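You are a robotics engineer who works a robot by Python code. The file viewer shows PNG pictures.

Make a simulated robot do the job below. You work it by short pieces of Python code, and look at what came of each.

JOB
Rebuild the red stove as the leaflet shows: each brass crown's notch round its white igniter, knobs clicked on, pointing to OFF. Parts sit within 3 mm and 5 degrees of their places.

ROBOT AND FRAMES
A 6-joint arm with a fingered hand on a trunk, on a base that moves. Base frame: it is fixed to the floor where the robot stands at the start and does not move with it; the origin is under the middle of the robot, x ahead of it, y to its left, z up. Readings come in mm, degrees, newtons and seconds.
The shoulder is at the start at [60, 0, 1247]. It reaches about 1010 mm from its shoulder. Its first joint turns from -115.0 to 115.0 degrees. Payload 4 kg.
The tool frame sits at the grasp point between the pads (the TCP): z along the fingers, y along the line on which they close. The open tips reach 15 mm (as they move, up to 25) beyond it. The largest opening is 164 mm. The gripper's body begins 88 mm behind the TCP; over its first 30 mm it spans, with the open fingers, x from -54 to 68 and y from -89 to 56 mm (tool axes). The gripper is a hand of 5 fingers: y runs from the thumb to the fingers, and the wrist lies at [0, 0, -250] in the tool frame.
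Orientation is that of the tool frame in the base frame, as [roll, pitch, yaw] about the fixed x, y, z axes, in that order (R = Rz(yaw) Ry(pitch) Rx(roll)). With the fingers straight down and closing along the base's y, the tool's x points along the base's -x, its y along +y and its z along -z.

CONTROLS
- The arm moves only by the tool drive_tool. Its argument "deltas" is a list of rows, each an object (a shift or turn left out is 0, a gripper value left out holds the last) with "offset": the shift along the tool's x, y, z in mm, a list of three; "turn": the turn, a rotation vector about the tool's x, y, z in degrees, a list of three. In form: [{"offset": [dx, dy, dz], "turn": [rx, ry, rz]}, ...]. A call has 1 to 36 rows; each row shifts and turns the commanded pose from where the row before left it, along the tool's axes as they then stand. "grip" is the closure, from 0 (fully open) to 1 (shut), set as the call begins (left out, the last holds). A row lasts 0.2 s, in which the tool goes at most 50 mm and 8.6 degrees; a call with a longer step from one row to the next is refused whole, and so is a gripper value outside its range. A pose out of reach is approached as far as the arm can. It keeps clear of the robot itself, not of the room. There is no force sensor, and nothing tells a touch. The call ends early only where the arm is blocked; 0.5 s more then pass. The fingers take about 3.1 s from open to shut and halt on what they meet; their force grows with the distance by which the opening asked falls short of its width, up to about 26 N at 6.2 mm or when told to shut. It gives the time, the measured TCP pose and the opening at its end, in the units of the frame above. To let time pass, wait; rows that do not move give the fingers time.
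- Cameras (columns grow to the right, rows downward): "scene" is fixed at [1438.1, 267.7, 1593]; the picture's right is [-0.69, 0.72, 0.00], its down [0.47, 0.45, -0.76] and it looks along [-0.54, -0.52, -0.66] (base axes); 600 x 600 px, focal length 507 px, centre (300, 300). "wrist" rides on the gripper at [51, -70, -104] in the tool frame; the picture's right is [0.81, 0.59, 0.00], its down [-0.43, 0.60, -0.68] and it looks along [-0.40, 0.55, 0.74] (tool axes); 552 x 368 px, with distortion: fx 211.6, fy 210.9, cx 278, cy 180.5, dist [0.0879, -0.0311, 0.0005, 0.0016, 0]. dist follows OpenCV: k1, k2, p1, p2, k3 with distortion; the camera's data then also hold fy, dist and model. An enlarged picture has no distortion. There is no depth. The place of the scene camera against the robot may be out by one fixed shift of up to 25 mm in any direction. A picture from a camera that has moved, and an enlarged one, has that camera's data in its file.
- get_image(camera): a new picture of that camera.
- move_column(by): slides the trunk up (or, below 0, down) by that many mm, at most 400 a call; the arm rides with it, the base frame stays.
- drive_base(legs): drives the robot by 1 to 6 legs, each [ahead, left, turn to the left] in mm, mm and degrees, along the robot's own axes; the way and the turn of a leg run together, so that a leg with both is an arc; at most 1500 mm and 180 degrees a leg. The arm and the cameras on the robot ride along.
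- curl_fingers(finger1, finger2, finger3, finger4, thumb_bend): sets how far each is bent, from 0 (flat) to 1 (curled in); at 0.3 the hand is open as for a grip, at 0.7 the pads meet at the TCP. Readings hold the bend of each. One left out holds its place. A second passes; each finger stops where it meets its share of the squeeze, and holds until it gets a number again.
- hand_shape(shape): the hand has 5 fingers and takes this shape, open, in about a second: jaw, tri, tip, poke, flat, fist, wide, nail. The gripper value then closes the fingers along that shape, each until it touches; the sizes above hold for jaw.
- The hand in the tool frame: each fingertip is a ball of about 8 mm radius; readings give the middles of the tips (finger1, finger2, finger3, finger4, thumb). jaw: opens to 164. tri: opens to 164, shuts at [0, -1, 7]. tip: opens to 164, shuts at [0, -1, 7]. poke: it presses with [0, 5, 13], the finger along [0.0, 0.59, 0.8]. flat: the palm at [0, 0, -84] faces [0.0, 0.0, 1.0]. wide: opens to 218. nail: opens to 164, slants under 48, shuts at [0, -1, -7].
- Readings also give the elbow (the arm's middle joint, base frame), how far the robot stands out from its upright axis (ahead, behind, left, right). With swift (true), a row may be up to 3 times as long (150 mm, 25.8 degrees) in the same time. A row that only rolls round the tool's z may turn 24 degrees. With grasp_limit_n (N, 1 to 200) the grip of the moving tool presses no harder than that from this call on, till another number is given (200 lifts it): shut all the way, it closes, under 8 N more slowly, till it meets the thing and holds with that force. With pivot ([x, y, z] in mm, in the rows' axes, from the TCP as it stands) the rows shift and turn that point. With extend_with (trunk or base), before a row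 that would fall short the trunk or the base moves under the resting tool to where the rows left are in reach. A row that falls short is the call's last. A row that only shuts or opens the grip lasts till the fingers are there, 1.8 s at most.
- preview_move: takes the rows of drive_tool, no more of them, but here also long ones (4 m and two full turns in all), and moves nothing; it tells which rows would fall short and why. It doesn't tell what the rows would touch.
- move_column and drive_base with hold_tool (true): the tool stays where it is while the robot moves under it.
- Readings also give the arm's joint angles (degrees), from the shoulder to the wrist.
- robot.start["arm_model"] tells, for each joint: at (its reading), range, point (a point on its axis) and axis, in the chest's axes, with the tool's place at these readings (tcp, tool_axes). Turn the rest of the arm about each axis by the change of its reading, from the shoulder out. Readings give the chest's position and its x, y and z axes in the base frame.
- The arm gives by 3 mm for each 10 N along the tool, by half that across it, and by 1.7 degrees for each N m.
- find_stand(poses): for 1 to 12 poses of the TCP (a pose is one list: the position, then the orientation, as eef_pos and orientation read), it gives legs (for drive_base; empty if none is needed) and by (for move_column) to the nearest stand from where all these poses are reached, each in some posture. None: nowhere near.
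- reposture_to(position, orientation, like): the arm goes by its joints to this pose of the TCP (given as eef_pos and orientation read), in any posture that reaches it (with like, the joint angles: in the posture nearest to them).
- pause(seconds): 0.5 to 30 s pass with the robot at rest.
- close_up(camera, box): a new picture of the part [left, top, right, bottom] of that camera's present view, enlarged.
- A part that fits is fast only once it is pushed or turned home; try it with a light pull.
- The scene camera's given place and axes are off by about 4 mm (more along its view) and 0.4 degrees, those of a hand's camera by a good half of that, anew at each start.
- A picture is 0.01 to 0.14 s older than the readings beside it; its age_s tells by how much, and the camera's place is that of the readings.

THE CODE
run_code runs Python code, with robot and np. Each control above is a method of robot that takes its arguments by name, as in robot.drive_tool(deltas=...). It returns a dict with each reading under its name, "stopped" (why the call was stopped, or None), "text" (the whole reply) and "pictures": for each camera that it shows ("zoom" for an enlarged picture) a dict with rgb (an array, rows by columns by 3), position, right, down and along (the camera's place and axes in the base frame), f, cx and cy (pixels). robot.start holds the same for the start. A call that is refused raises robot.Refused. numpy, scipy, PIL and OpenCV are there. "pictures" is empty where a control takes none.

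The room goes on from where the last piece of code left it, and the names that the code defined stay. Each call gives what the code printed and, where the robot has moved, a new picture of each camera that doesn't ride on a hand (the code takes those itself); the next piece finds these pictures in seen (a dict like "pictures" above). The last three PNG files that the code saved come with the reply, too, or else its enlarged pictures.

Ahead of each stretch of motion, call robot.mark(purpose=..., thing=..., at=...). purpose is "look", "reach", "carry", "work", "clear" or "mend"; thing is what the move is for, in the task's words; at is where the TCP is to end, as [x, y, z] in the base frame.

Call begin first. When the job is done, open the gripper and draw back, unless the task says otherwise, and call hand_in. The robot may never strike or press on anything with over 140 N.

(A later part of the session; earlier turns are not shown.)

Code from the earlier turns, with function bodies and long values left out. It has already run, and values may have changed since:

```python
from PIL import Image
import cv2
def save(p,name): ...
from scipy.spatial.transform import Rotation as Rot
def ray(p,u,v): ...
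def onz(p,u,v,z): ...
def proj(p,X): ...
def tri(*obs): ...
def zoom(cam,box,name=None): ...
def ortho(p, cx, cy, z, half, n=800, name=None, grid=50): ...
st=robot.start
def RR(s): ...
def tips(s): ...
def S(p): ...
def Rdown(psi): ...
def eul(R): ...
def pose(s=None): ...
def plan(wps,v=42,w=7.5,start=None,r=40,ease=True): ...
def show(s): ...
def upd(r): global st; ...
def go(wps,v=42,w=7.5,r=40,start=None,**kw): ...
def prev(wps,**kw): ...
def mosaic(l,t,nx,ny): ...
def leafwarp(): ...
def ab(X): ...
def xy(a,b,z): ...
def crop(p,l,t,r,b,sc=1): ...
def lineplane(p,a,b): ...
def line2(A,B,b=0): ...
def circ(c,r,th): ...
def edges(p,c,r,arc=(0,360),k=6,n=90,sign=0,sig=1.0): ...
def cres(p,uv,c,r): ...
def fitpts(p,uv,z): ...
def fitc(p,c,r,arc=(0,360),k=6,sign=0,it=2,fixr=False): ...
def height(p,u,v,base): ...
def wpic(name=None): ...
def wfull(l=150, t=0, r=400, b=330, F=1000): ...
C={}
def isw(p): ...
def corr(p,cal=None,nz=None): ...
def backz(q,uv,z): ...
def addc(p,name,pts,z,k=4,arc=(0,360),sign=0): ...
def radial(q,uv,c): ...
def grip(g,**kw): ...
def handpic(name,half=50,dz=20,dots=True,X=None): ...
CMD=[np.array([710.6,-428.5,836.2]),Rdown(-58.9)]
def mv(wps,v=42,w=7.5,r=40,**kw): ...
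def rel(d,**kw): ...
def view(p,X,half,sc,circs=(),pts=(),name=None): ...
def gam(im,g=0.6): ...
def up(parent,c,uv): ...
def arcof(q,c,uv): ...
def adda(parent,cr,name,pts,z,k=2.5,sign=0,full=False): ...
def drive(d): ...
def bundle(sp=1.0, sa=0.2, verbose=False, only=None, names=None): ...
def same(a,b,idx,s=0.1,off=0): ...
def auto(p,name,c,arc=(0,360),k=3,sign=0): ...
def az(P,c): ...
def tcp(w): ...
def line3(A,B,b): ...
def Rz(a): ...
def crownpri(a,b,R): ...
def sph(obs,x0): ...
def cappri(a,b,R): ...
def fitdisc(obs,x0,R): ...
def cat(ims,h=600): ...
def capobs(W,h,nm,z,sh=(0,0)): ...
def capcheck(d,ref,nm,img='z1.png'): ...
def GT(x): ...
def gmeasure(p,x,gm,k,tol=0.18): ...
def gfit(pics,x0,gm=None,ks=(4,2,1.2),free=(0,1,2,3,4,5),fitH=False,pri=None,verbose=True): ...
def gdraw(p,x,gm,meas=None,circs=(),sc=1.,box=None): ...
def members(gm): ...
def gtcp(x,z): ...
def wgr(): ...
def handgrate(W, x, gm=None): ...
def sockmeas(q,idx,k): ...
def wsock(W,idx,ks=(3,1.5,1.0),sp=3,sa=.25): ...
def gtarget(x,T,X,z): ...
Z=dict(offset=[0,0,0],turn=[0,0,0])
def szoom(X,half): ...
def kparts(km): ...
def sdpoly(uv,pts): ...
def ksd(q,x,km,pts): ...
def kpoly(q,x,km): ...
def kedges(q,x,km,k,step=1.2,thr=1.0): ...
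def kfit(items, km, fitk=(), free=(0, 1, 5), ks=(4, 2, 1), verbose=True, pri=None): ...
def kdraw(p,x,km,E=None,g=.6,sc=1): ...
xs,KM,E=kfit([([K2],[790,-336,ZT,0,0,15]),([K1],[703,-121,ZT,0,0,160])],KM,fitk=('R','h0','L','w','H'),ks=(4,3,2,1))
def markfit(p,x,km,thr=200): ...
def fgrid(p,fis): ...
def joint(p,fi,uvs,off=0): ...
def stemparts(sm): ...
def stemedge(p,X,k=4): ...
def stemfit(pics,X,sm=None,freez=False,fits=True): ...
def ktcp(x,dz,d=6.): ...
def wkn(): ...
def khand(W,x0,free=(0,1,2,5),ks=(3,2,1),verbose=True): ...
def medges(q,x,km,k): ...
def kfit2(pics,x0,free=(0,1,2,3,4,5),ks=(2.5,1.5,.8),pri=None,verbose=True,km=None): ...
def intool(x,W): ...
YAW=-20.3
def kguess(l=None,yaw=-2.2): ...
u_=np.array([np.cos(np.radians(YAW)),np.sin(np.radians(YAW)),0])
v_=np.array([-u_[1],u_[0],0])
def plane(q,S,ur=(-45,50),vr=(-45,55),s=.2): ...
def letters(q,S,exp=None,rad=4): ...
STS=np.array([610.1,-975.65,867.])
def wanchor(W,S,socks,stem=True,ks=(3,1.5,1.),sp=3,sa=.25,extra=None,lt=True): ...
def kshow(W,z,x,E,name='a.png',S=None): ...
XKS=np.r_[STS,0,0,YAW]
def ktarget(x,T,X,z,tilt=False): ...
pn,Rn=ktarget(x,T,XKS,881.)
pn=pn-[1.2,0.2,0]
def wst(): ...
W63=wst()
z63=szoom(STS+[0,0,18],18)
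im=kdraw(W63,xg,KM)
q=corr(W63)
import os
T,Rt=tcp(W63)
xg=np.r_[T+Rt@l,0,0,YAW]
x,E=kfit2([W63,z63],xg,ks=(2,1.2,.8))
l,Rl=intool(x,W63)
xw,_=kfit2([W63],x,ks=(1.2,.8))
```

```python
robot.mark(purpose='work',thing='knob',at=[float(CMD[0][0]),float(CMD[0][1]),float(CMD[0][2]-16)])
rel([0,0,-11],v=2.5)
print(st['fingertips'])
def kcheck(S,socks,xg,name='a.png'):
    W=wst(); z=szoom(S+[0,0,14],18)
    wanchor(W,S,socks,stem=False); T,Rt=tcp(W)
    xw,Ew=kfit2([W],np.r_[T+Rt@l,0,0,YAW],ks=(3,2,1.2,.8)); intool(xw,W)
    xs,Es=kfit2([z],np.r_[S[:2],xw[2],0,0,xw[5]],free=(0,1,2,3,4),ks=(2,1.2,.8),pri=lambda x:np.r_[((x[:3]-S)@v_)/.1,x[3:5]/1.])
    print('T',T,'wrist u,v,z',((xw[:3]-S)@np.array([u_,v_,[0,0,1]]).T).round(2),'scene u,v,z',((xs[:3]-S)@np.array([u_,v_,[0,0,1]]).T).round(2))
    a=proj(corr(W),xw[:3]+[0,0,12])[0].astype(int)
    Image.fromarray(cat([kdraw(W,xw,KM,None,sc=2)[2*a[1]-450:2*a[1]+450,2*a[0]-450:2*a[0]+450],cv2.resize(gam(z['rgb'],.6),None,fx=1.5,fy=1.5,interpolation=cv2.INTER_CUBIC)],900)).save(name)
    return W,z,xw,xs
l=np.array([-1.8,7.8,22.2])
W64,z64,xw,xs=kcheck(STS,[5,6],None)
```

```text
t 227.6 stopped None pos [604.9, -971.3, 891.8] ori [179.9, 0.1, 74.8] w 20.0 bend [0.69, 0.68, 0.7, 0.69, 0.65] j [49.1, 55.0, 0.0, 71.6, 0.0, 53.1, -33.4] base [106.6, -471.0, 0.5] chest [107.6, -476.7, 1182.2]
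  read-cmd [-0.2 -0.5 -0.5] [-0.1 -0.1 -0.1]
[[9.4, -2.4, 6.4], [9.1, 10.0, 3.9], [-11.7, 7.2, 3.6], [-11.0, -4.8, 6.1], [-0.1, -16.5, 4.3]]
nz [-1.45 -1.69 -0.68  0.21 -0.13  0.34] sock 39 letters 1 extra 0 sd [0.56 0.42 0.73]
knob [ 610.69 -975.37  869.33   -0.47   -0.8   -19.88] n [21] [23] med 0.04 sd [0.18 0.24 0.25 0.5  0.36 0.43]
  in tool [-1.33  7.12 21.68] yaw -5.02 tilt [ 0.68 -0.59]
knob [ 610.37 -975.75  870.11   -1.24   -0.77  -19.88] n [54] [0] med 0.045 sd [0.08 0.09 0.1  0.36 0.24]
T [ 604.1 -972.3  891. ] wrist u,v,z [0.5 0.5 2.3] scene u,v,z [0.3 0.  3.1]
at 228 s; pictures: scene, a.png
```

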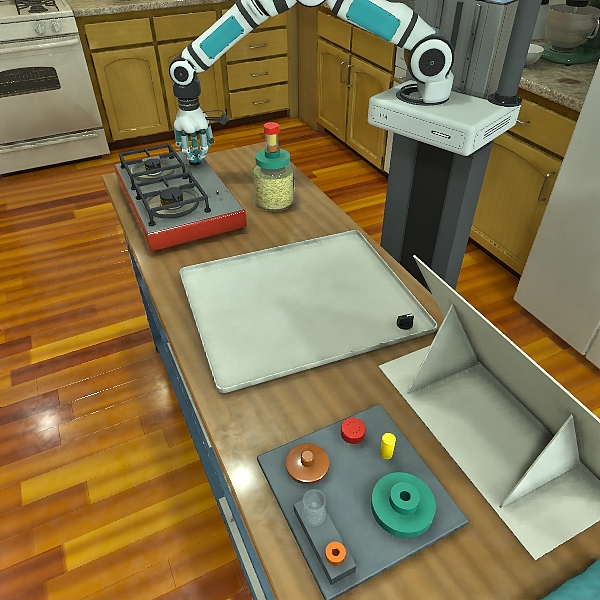

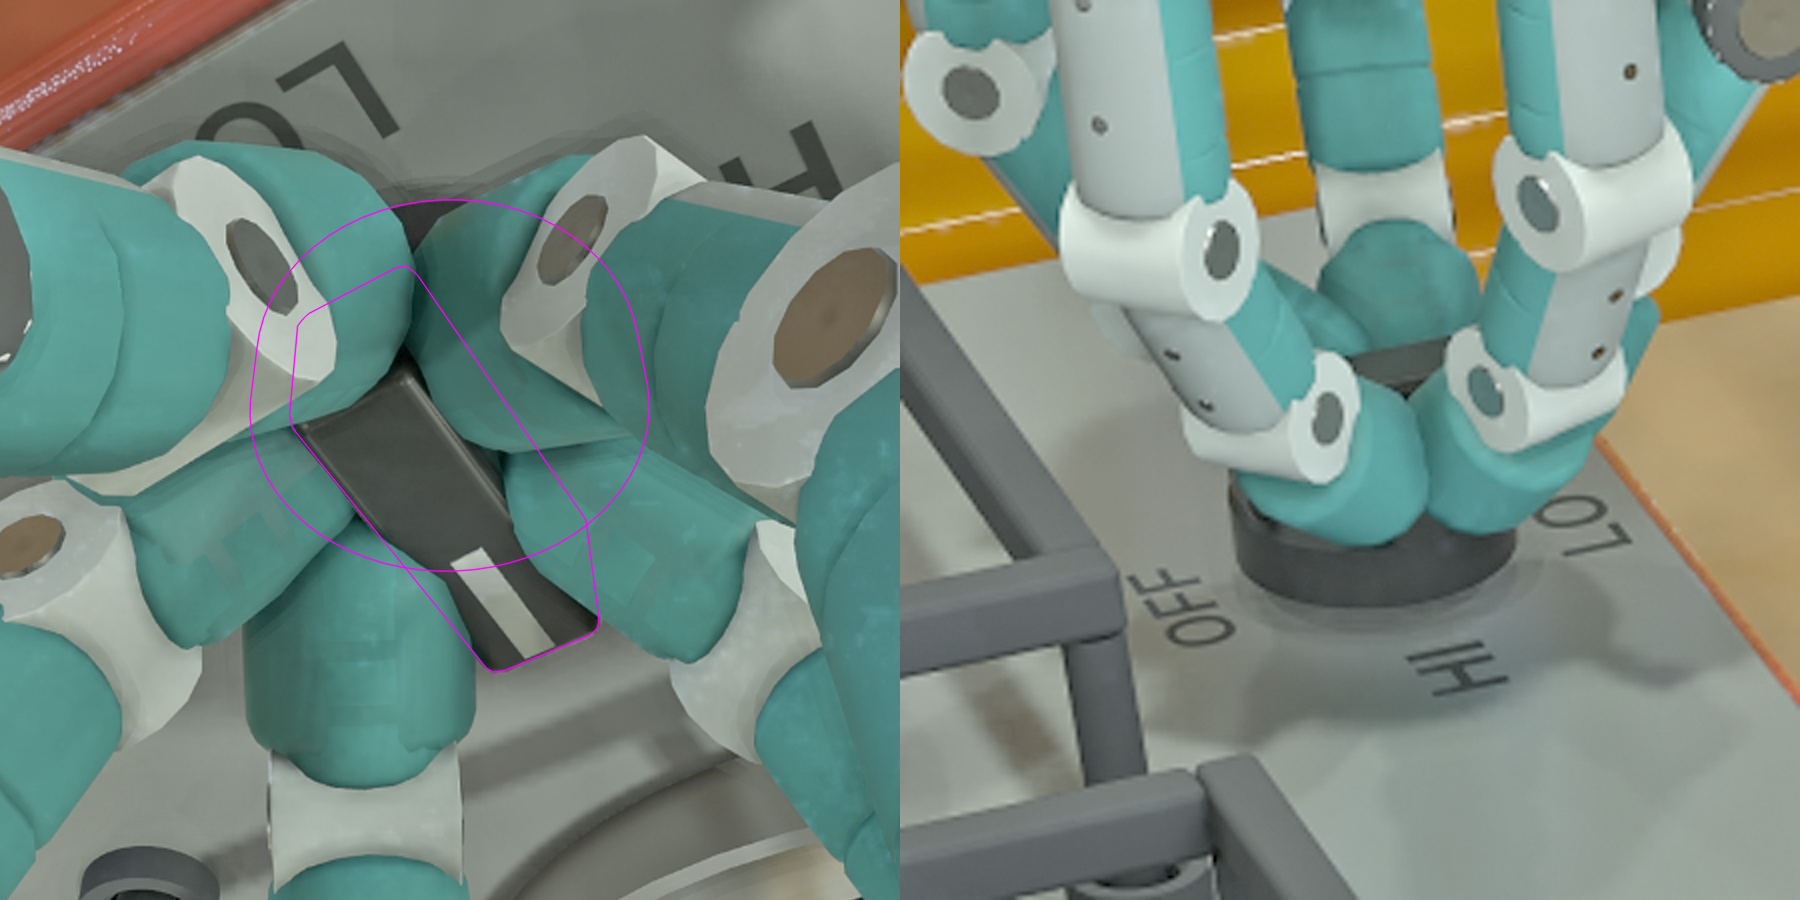

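```python
rel([0,0,-6],v=2)
print(st['fingertips'])
W65,z65,xw,xs=kcheck(STS,[5,6],None)
```

```text
t 228.9 stopped None pos [604.7, -972.5, 891.0] ori [179.8, 0.1, 74.8] w 20.5 bend [0.69, 0.69, 0.7, 0.69, 0.64] j [49.2, 55.3, 0.0, 71.4, 0.1, 53.0, -33.5] base [106.6, -470.9, 0.5] chest [108.5, -477.1, 1184.1]
  read-cmd [-0.4 -1.7  4.7] [-0.1 -0.2 -0.1]
[[9.4, -2.4, 6.4], [9.1, 10.0, 3.9], [-11.7, 7.2, 3.6], [-11.0, -4.8, 6.1], [-0.1, -16.5, 4.3]]
nz [-2.1  -1.04 -0.39  0.25 -0.19  0.33] sock 39 letters 1 extra 0 sd [0.61 0.41 0.79]
knob [ 610.39 -975.58  868.      0.2    -0.63  -19.91] n [20] [24] med 0.045 sd [0.25 0.16 0.24 0.55 0.39 0.42]
  in tool [-0.96  7.43 22.53] yaw -5.03 tilt [ 0.05 -0.33]
knob [ 610.13 -975.66  868.88   -0.59   -0.24  -19.91] n [53] [0] med 0.046 sd [0.08 0.09 0.1  0.37 0.23]
T [ 603.3 -972.8  890.5] wrist u,v,z [0.2 0.2 1. ] scene u,v,z [ 0.  -0.   1.9]
at 229 s; pictures: scene, a.png
```

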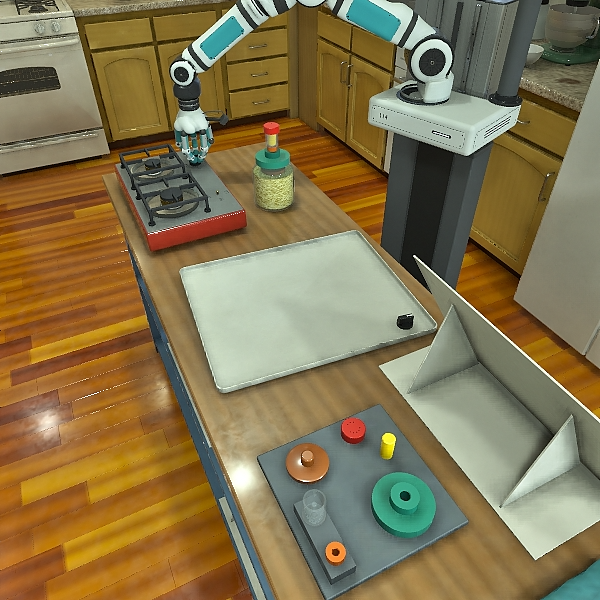

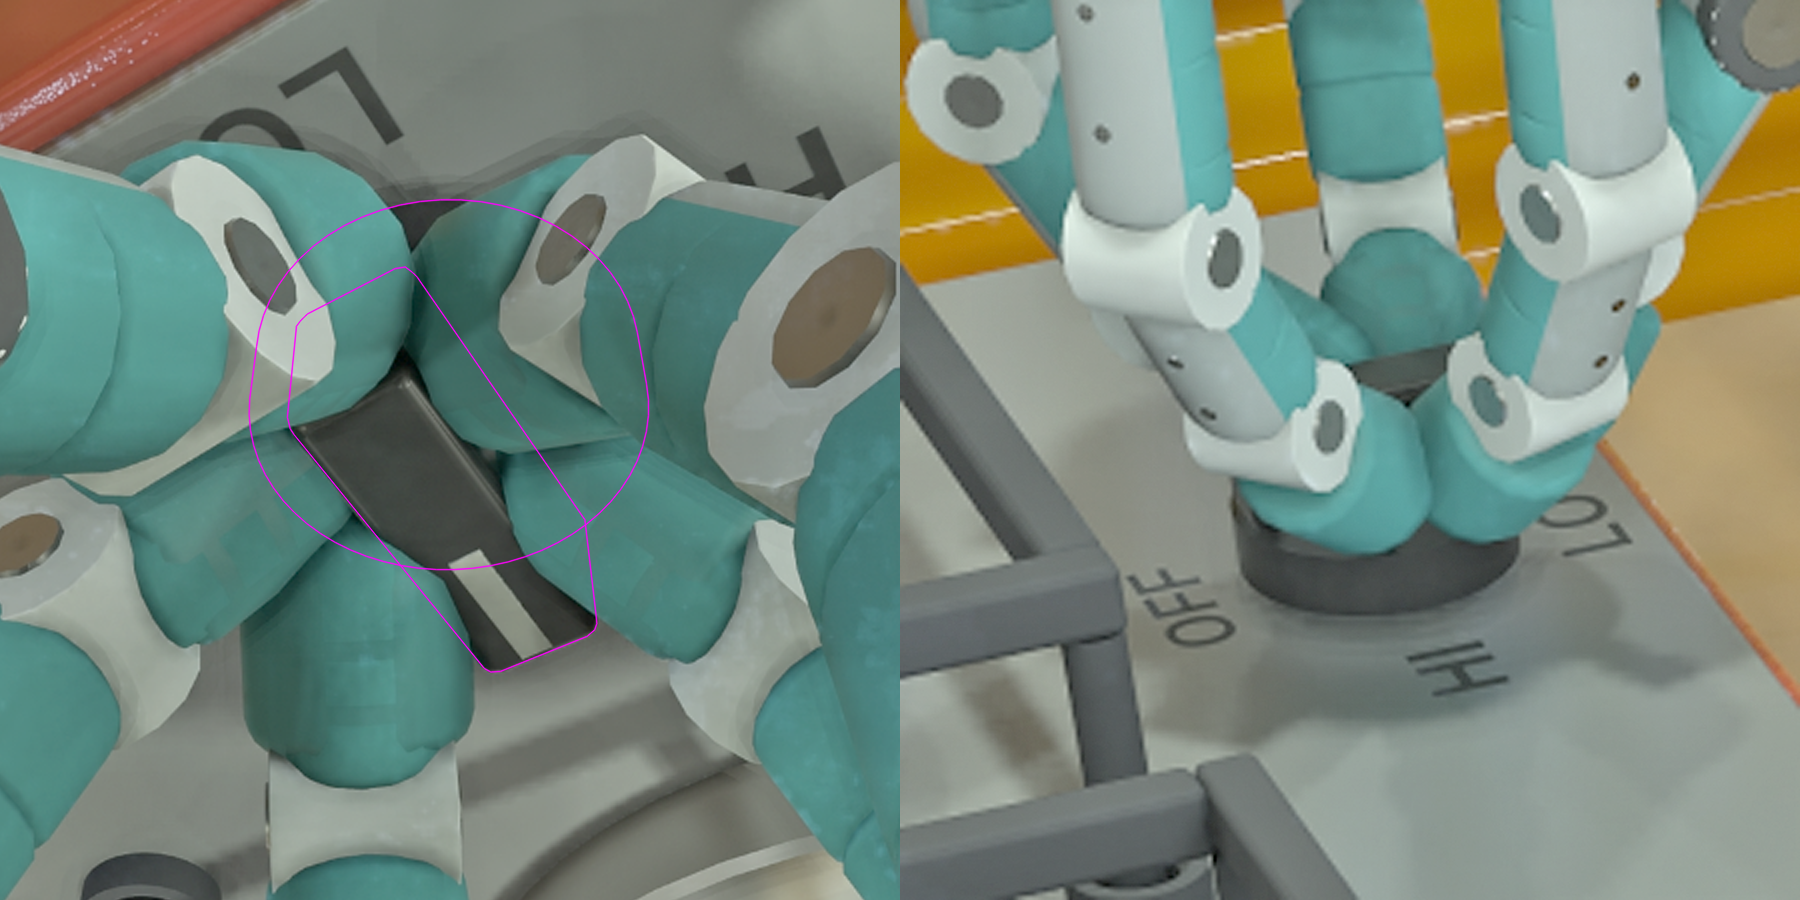

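```python
rel([0,0,-5],v=2)
print(st['fingertips'])
W66,z66,xw,xs=kcheck(STS,[5,6],None)
```

```text
t 230.2 stopped None pos [604.6, -972.6, 890.9] ori [179.5, 0.2, 74.9] w 20.1 bend [0.69, 0.69, 0.7, 0.69, 0.65] j [49.2, 55.5, 0.0, 71.2, 0.0, 52.9, -33.5] base [106.6, -470.9, 0.5] chest [104.9, -475.0, 1181.9]
  read-cmd [-0.5 -1.8  9.6] [-0.3 -0.4  0. ]
[[9.4, -2.4, 6.4], [9.1, 10.0, 3.9], [-11.7, 7.2, 3.6], [-11.0, -4.8, 6.1], [-0.3, -16.5, 4.9]]
nz [-2.8  -1.11  0.31  0.1  -0.35  0.36] sock 39 letters 1 extra 0 sd [0.72 0.41 0.91]
knob [ 610.01 -975.78  868.19   -0.67   -0.43  -19.74] n [21] [25] med 0.059 sd [0.36 0.24 0.31 0.94 0.43 0.44]
  in tool [-0.67  7.24 23.34] yaw -5.0 tilt [0.69 0.45]
knob [ 610.1  -975.66  868.89   -0.68   -0.05  -19.74] n [55] [0] med 0.056 sd [0.08 0.09 0.1  0.37 0.23]
T [ 602.9 -973.2  891.4] wrist u,v,z [-0.  -0.2  1.2] scene u,v,z [ 0.  -0.   1.9]
at 230 s; pictures: scene, a.png
```

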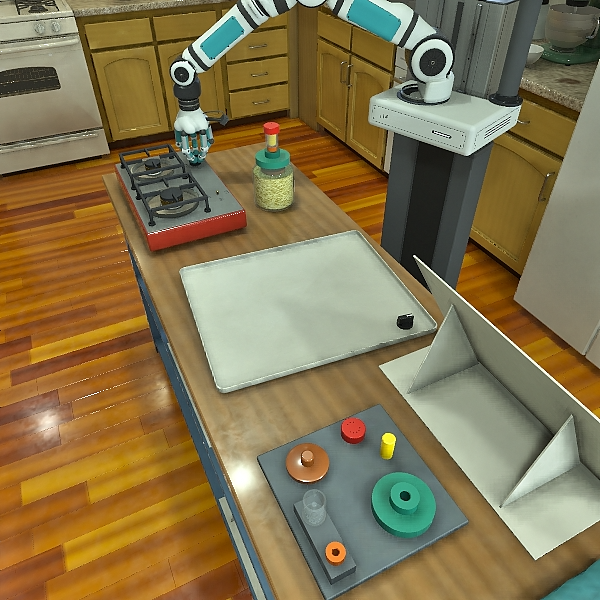

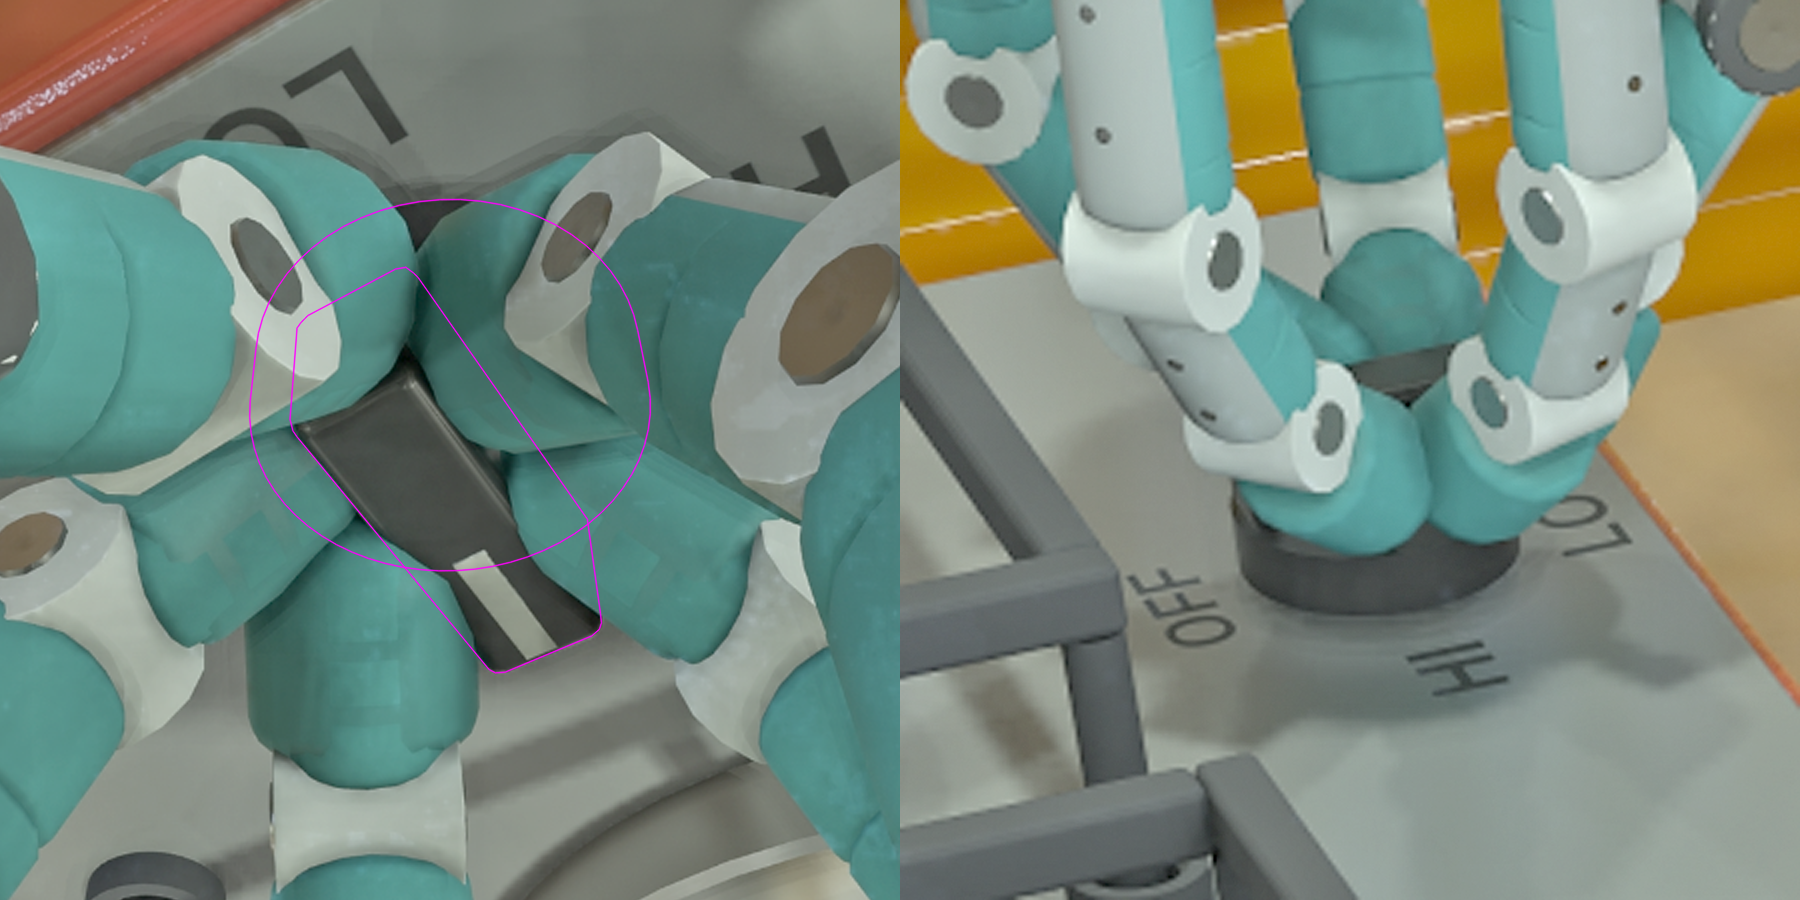

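```python
rel([0,0,12.3],v=4)
print(st['fingertips'],CMD[0])
W67,z67,xw,xs=kcheck(STS,[5,6],None)
```

```text
t 231.7 stopped None pos [604.6, -972.7, 891.3] ori [-180.0, 0.1, 74.8] w 20.7 bend [0.69, 0.68, 0.7, 0.69, 0.64] j [49.2, 55.2, 0.0, 71.4, 0.0, 53.3, -33.5] base [106.6, -471.0, 0.5] chest [108.7, -477.2, 1182.3]
  read-cmd [-0.5 -1.9 -2.3] [-0.1  0.  -0.1]
[[9.4, -2.4, 6.4], [9.1, 10.0, 3.9], [-11.7, 7.2, 3.6], [-11.0, -4.8, 6.1], [0.1, -16.2, 4.1]] [ 605.1 -970.8  893.6]
nz [-1.65 -0.03  0.17  0.12 -0.27  0.27] sock 39 letters 1 extra 0 sd [0.67 0.4  0.84]
knob [ 610.7  -975.34  867.76    1.48   -0.27  -20.04] n [21] [23] med 0.057 sd [0.3  0.23 0.26 0.74 0.43 0.46]
  in tool [-1.21  7.42 23.86] yaw -5.11 tilt [-1.37 -0.18]
knob [ 610.11 -975.66  868.97   -0.72    0.16  -20.04] n [57] [0] med 0.05 sd [0.08 0.09 0.1  0.37 0.22]
T [ 603.7 -972.3  891.6] wrist u,v,z [0.5 0.5 0.8] scene u,v,z [ 0. -0.  2.]
at 232 s; pictures: scene, a.png
```

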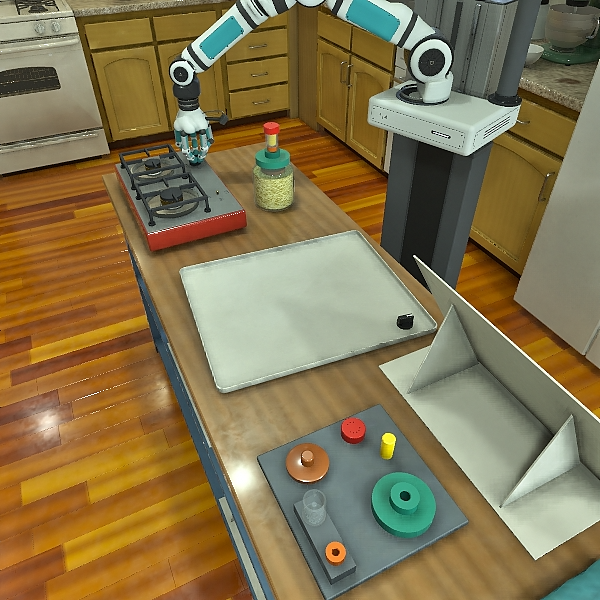

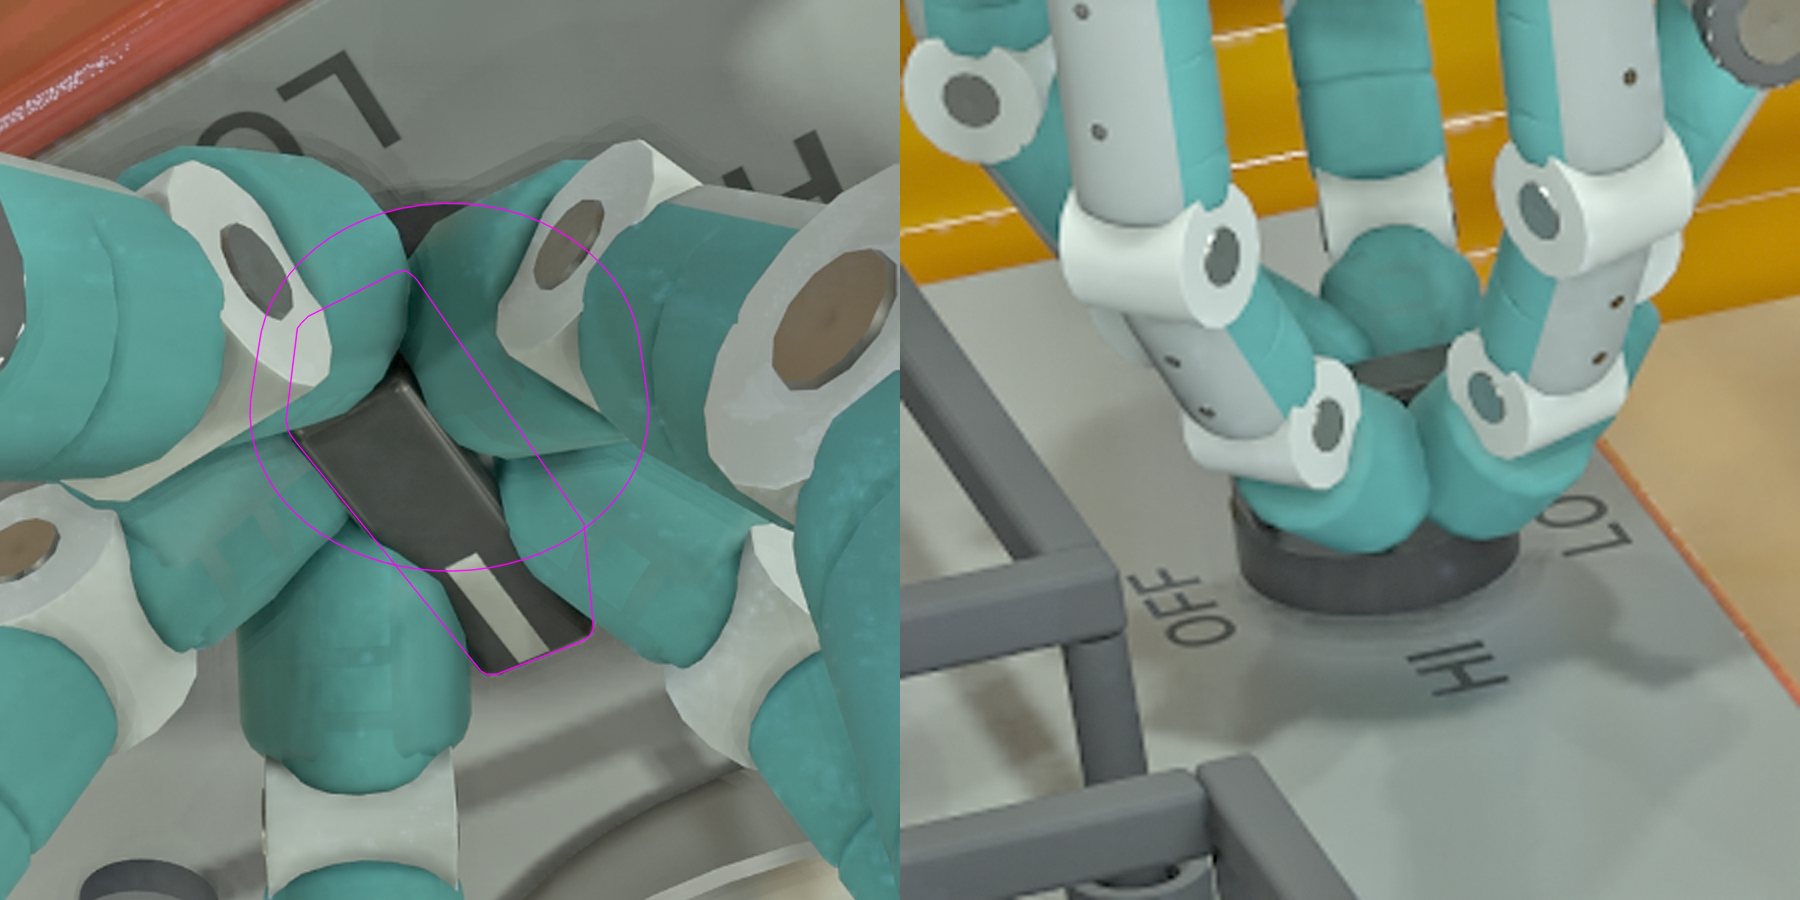

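```python
rel([0,0,1.6],v=4)
W68,z68,xw,xs=kcheck(STS,[5,6],None)
```

```text
t 232.4 stopped None pos [605.1, -972.5, 895.6] ori [179.8, 0.1, 74.7] w 20.6 bend [0.69, 0.68, 0.7, 0.69, 0.64] j [49.1, 54.8, 0.0, 71.5, 0.0, 53.4, -33.4] base [106.6, -470.9, 0.5] chest [108.4, -476.7, 1182.4]
  read-cmd [-0.  -1.7  0.4] [-0.1 -0.2 -0.2]
nz [-1.68 -0.72 -0.86  0.23 -0.17  0.36] sock 39 letters 1 extra 0 sd [0.66 0.44 0.82]
knob [ 610.64 -975.23  872.04   -0.22   -0.45  -20.02] n [20] [22] med 0.032 sd [0.31 0.23 0.27 0.81 0.41 0.43]
  in tool [-1.06  6.87 22.62] yaw -5.07 tilt [ 0.43 -0.12]
knob [ 610.28 -975.72  872.75   -1.29   -0.1   -20.02] n [54] [0] med 0.036 sd [0.08 0.09 0.1  0.36 0.22]
T [ 604.1 -972.5  894.6] wrist u,v,z [0.4 0.6 5. ] scene u,v,z [ 0.2 -0.   5.8]
at 232 s; pictures: scene, a.png
```

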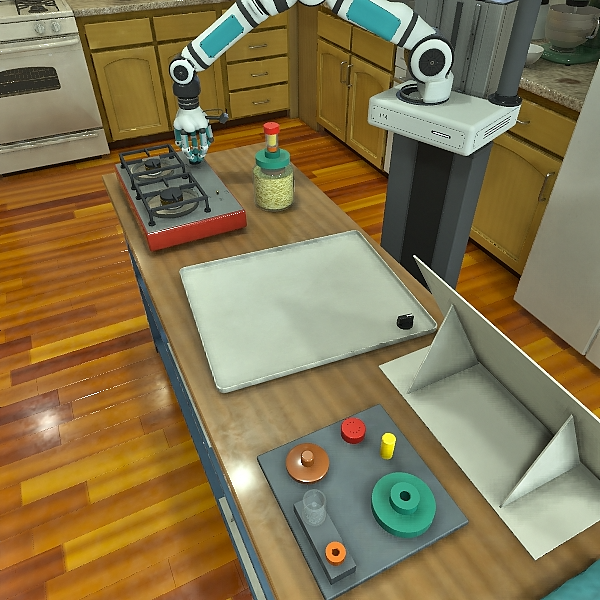

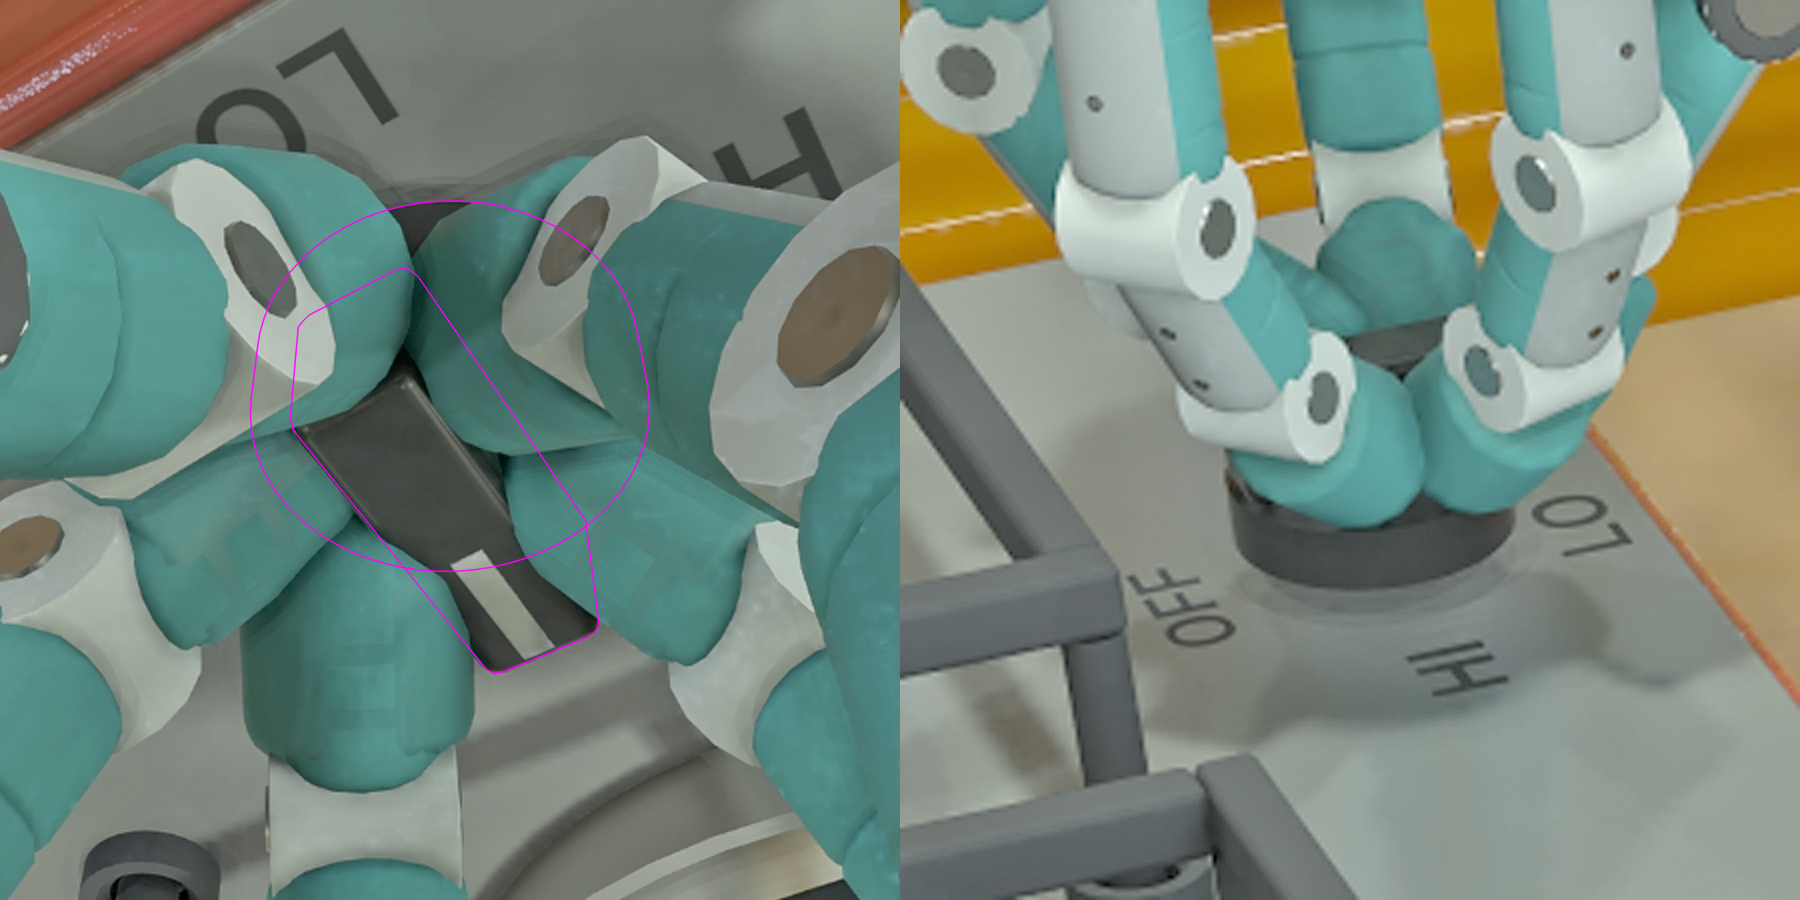

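```python
robot.mark(purpose='mend',thing='knob',at=[float(CMD[0][0]),float(CMD[0][1]),891.])
rel([0,0,881.3-CMD[0][2]],v=3)
W69,z69,xw,xs=kcheck(STS,[5,6],None,'b.png')
rel([0,0,892.9-CMD[0][2]],v=4)
W70,z70,xw,xs=kcheck(STS,[5,6],None); print('knob - CMD',xs[2]-CMD[0][2])
```

```text
t 234.1 stopped None pos [604.8, -971.8, 891.1] ori [179.6, 0.3, 74.9] w 19.5 bend [0.69, 0.68, 0.7, 0.69, 0.65] j [49.2, 55.6, 0.0, 71.0, 0.1, 53.0, -33.5] base [106.6, -470.9, 0.5] chest [106.5, -476.1, 1181.7]
  read-cmd [-0.3 -1.   9.8] [-0.4 -0.3  0. ]
nz [-0.84 -0.71 -0.77  0.22 -0.2   0.31] sock 39 letters 1 extra 0 sd [0.64 0.42 0.84]
knob [ 612.57 -973.61  867.21    7.3    -1.96  -20.26] n [28] [25] med 0.182 sd [0.21 0.18 0.23 0.38 0.5  0.76]
  in tool [ 0.3   7.86 23.14] yaw -5.47 tilt [-7.1  -2.09]
knob [ 610.11 -975.65  868.94   -0.65    0.09  -20.26] n [53] [0] med 0.044 sd [0.08 0.09 0.1  0.37 0.23]
T [ 604.7 -971.8  890.3] wrist u,v,z [1.6 2.8 0.2] scene u,v,z [ 0.  -0.   1.9]
t 235.1 stopped None pos [604.9, -971.4, 889.7] ori [180.0, 0.1, 74.8] w 20.0 bend [0.7, 0.69, 0.69, 0.69, 0.65] j [49.2, 55.1, 0.0, 71.5, 0.0, 53.2, -33.4] base [106.7, -471.0, 0.5] chest [108.1, -478.2, 1183.3]
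  read-cmd [-0.2 -0.6 -3.2] [-0.1  0.  -0.1]
nz [-2.26 -0.38  0.02  0.16 -0.3   0.27] sock 39 letters 1 extra 0 sd [0.69 0.42 0.87]
knob [ 610.39 -975.62  867.94    0.68   -0.08  -20.09] n [25] [22] med 0.035 sd [0.15 0.15 0.22 0.4  0.38 0.44]
  in tool [-2.51  7.7  21.91] yaw -5.15 tilt [-0.53  0.11]
knob [ 610.1  -975.65  868.93   -0.3     0.41  -20.09] n [57] [0] med 0.048 sd [0.07 0.09 0.09 0.35 0.21]
T [ 603.5 -971.2  889.8] wrist u,v,z [0.3 0.1 0.9] scene u,v,z [-0.  -0.   1.9]
knob - CMD -23.970972402537654
at 235 s; pictures: scene, b.png, a.png
```

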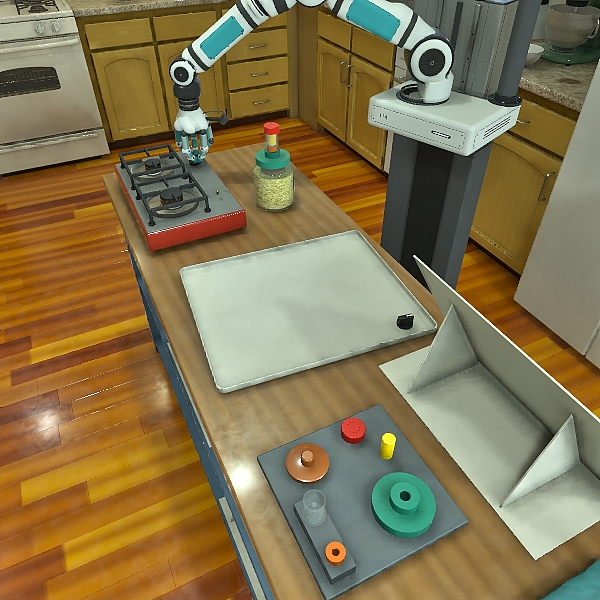

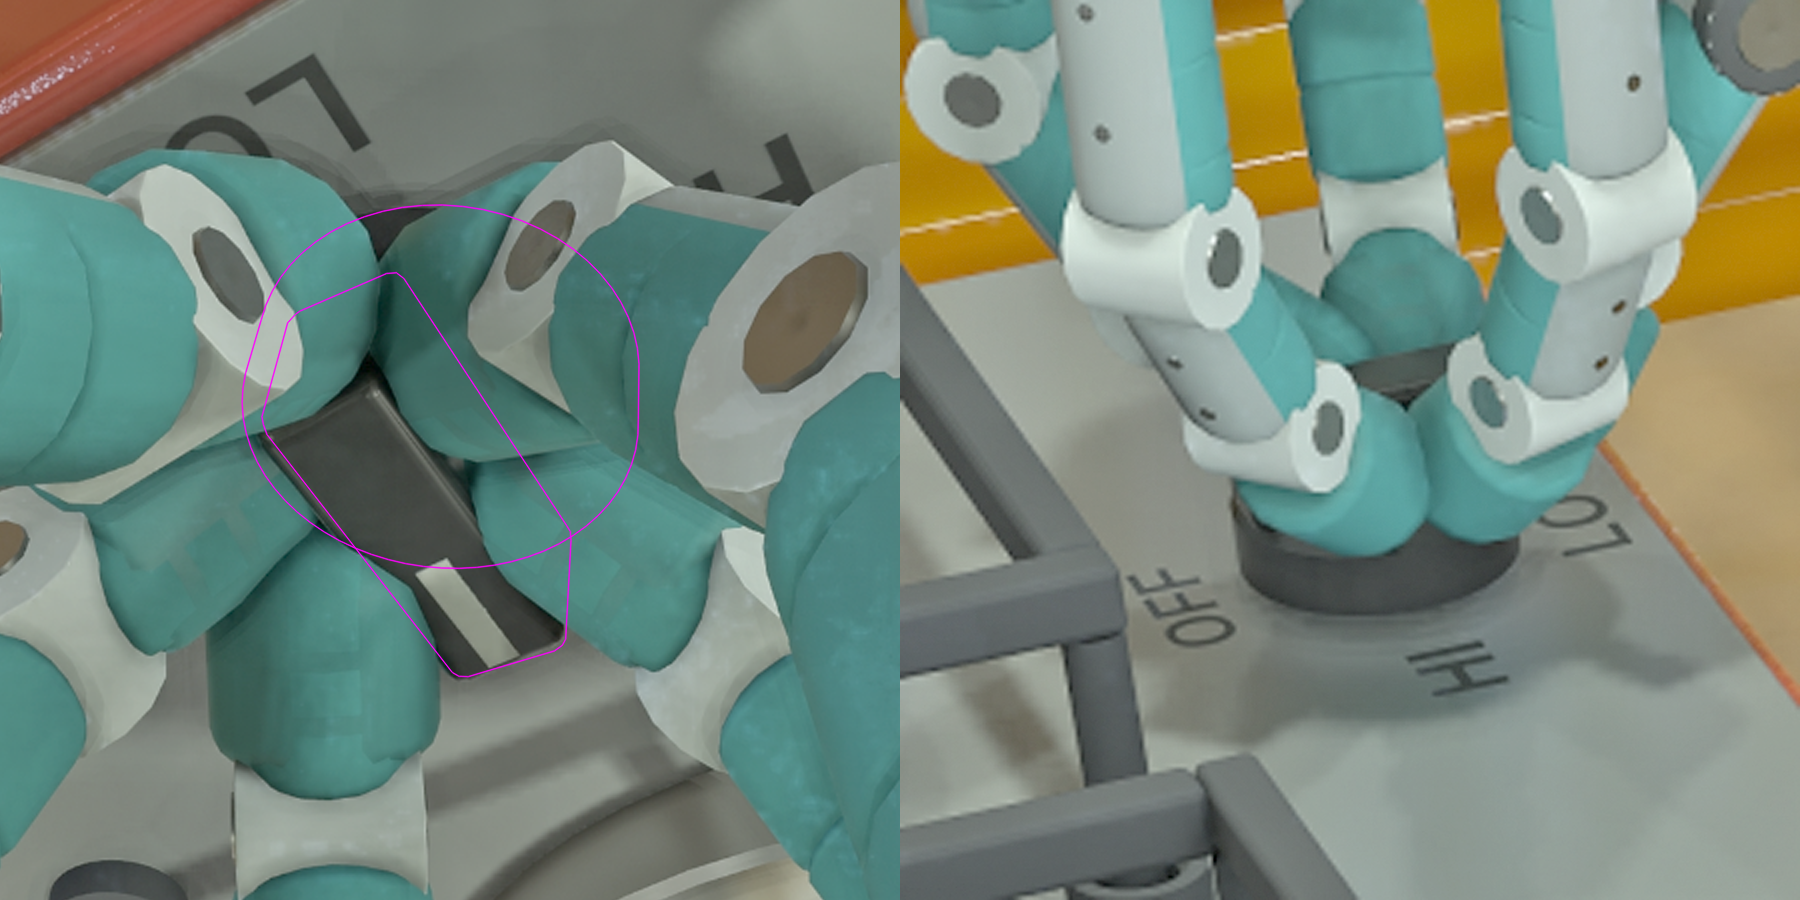

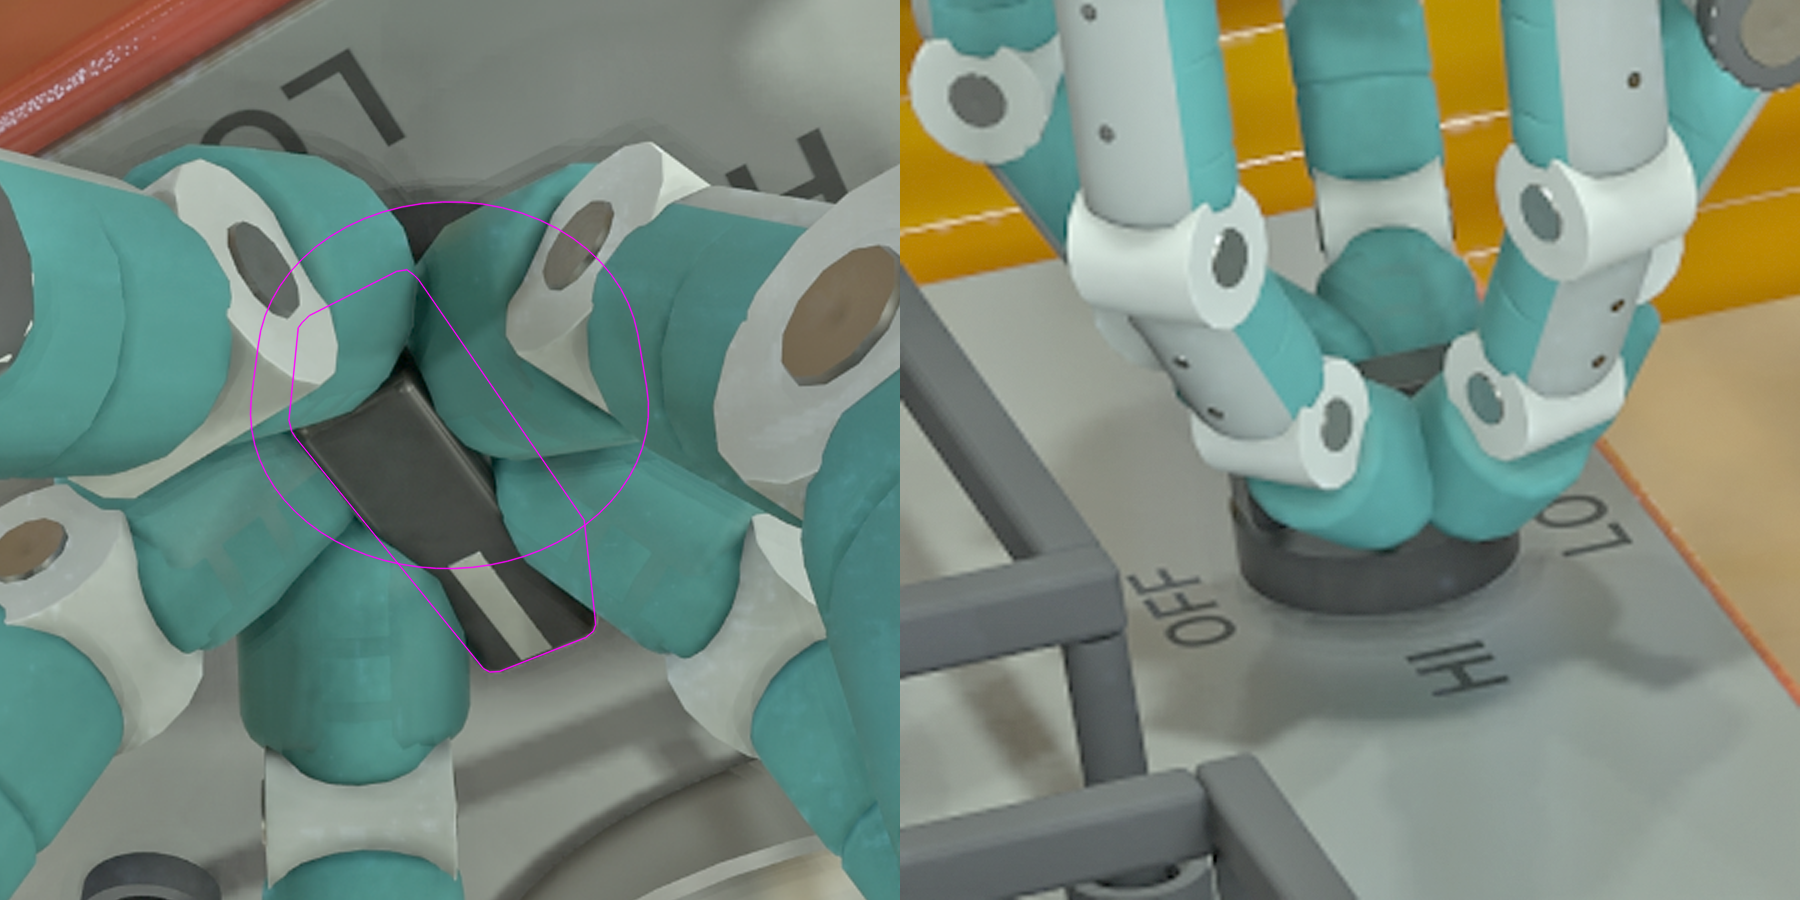

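```python
robot.mark(purpose='clear',thing='knob',at=[float(CMD[0][0]),float(CMD[0][1]),950.])
upd(robot.drive_tool(deltas=[Z]*3,grip=0.80)); print(st['fingertips'])
W71=wst(); z71=szoom(STS+[0,0,22],24)
Image.fromarray(cat([gam(W71['rgb'],.7)[300:1050,200:950],gam(z71['rgb'],.7)],900)).save('a.png')
```

```text
t 236.9 stopped None pos [605.1, -972.3, 893.1] ori [179.7, 0.1, 74.9] w 43.8 bend [0.6, 0.6, 0.59, 0.6, 0.59] j [49.2, 54.9, 0.0, 71.7, 0.1, 53.1, -33.5] base [106.6, -470.9, 0.5] chest [108.4, -477.8, 1183.5]
[[28.1, -9.6, 6.6], [16.6, 24.2, 6.0], [-17.9, 23.5, 6.9], [-28.2, -9.1, 5.8], [-0.5, -30.3, 5.9]]
at 237 s; pictures: scene, a.png
```

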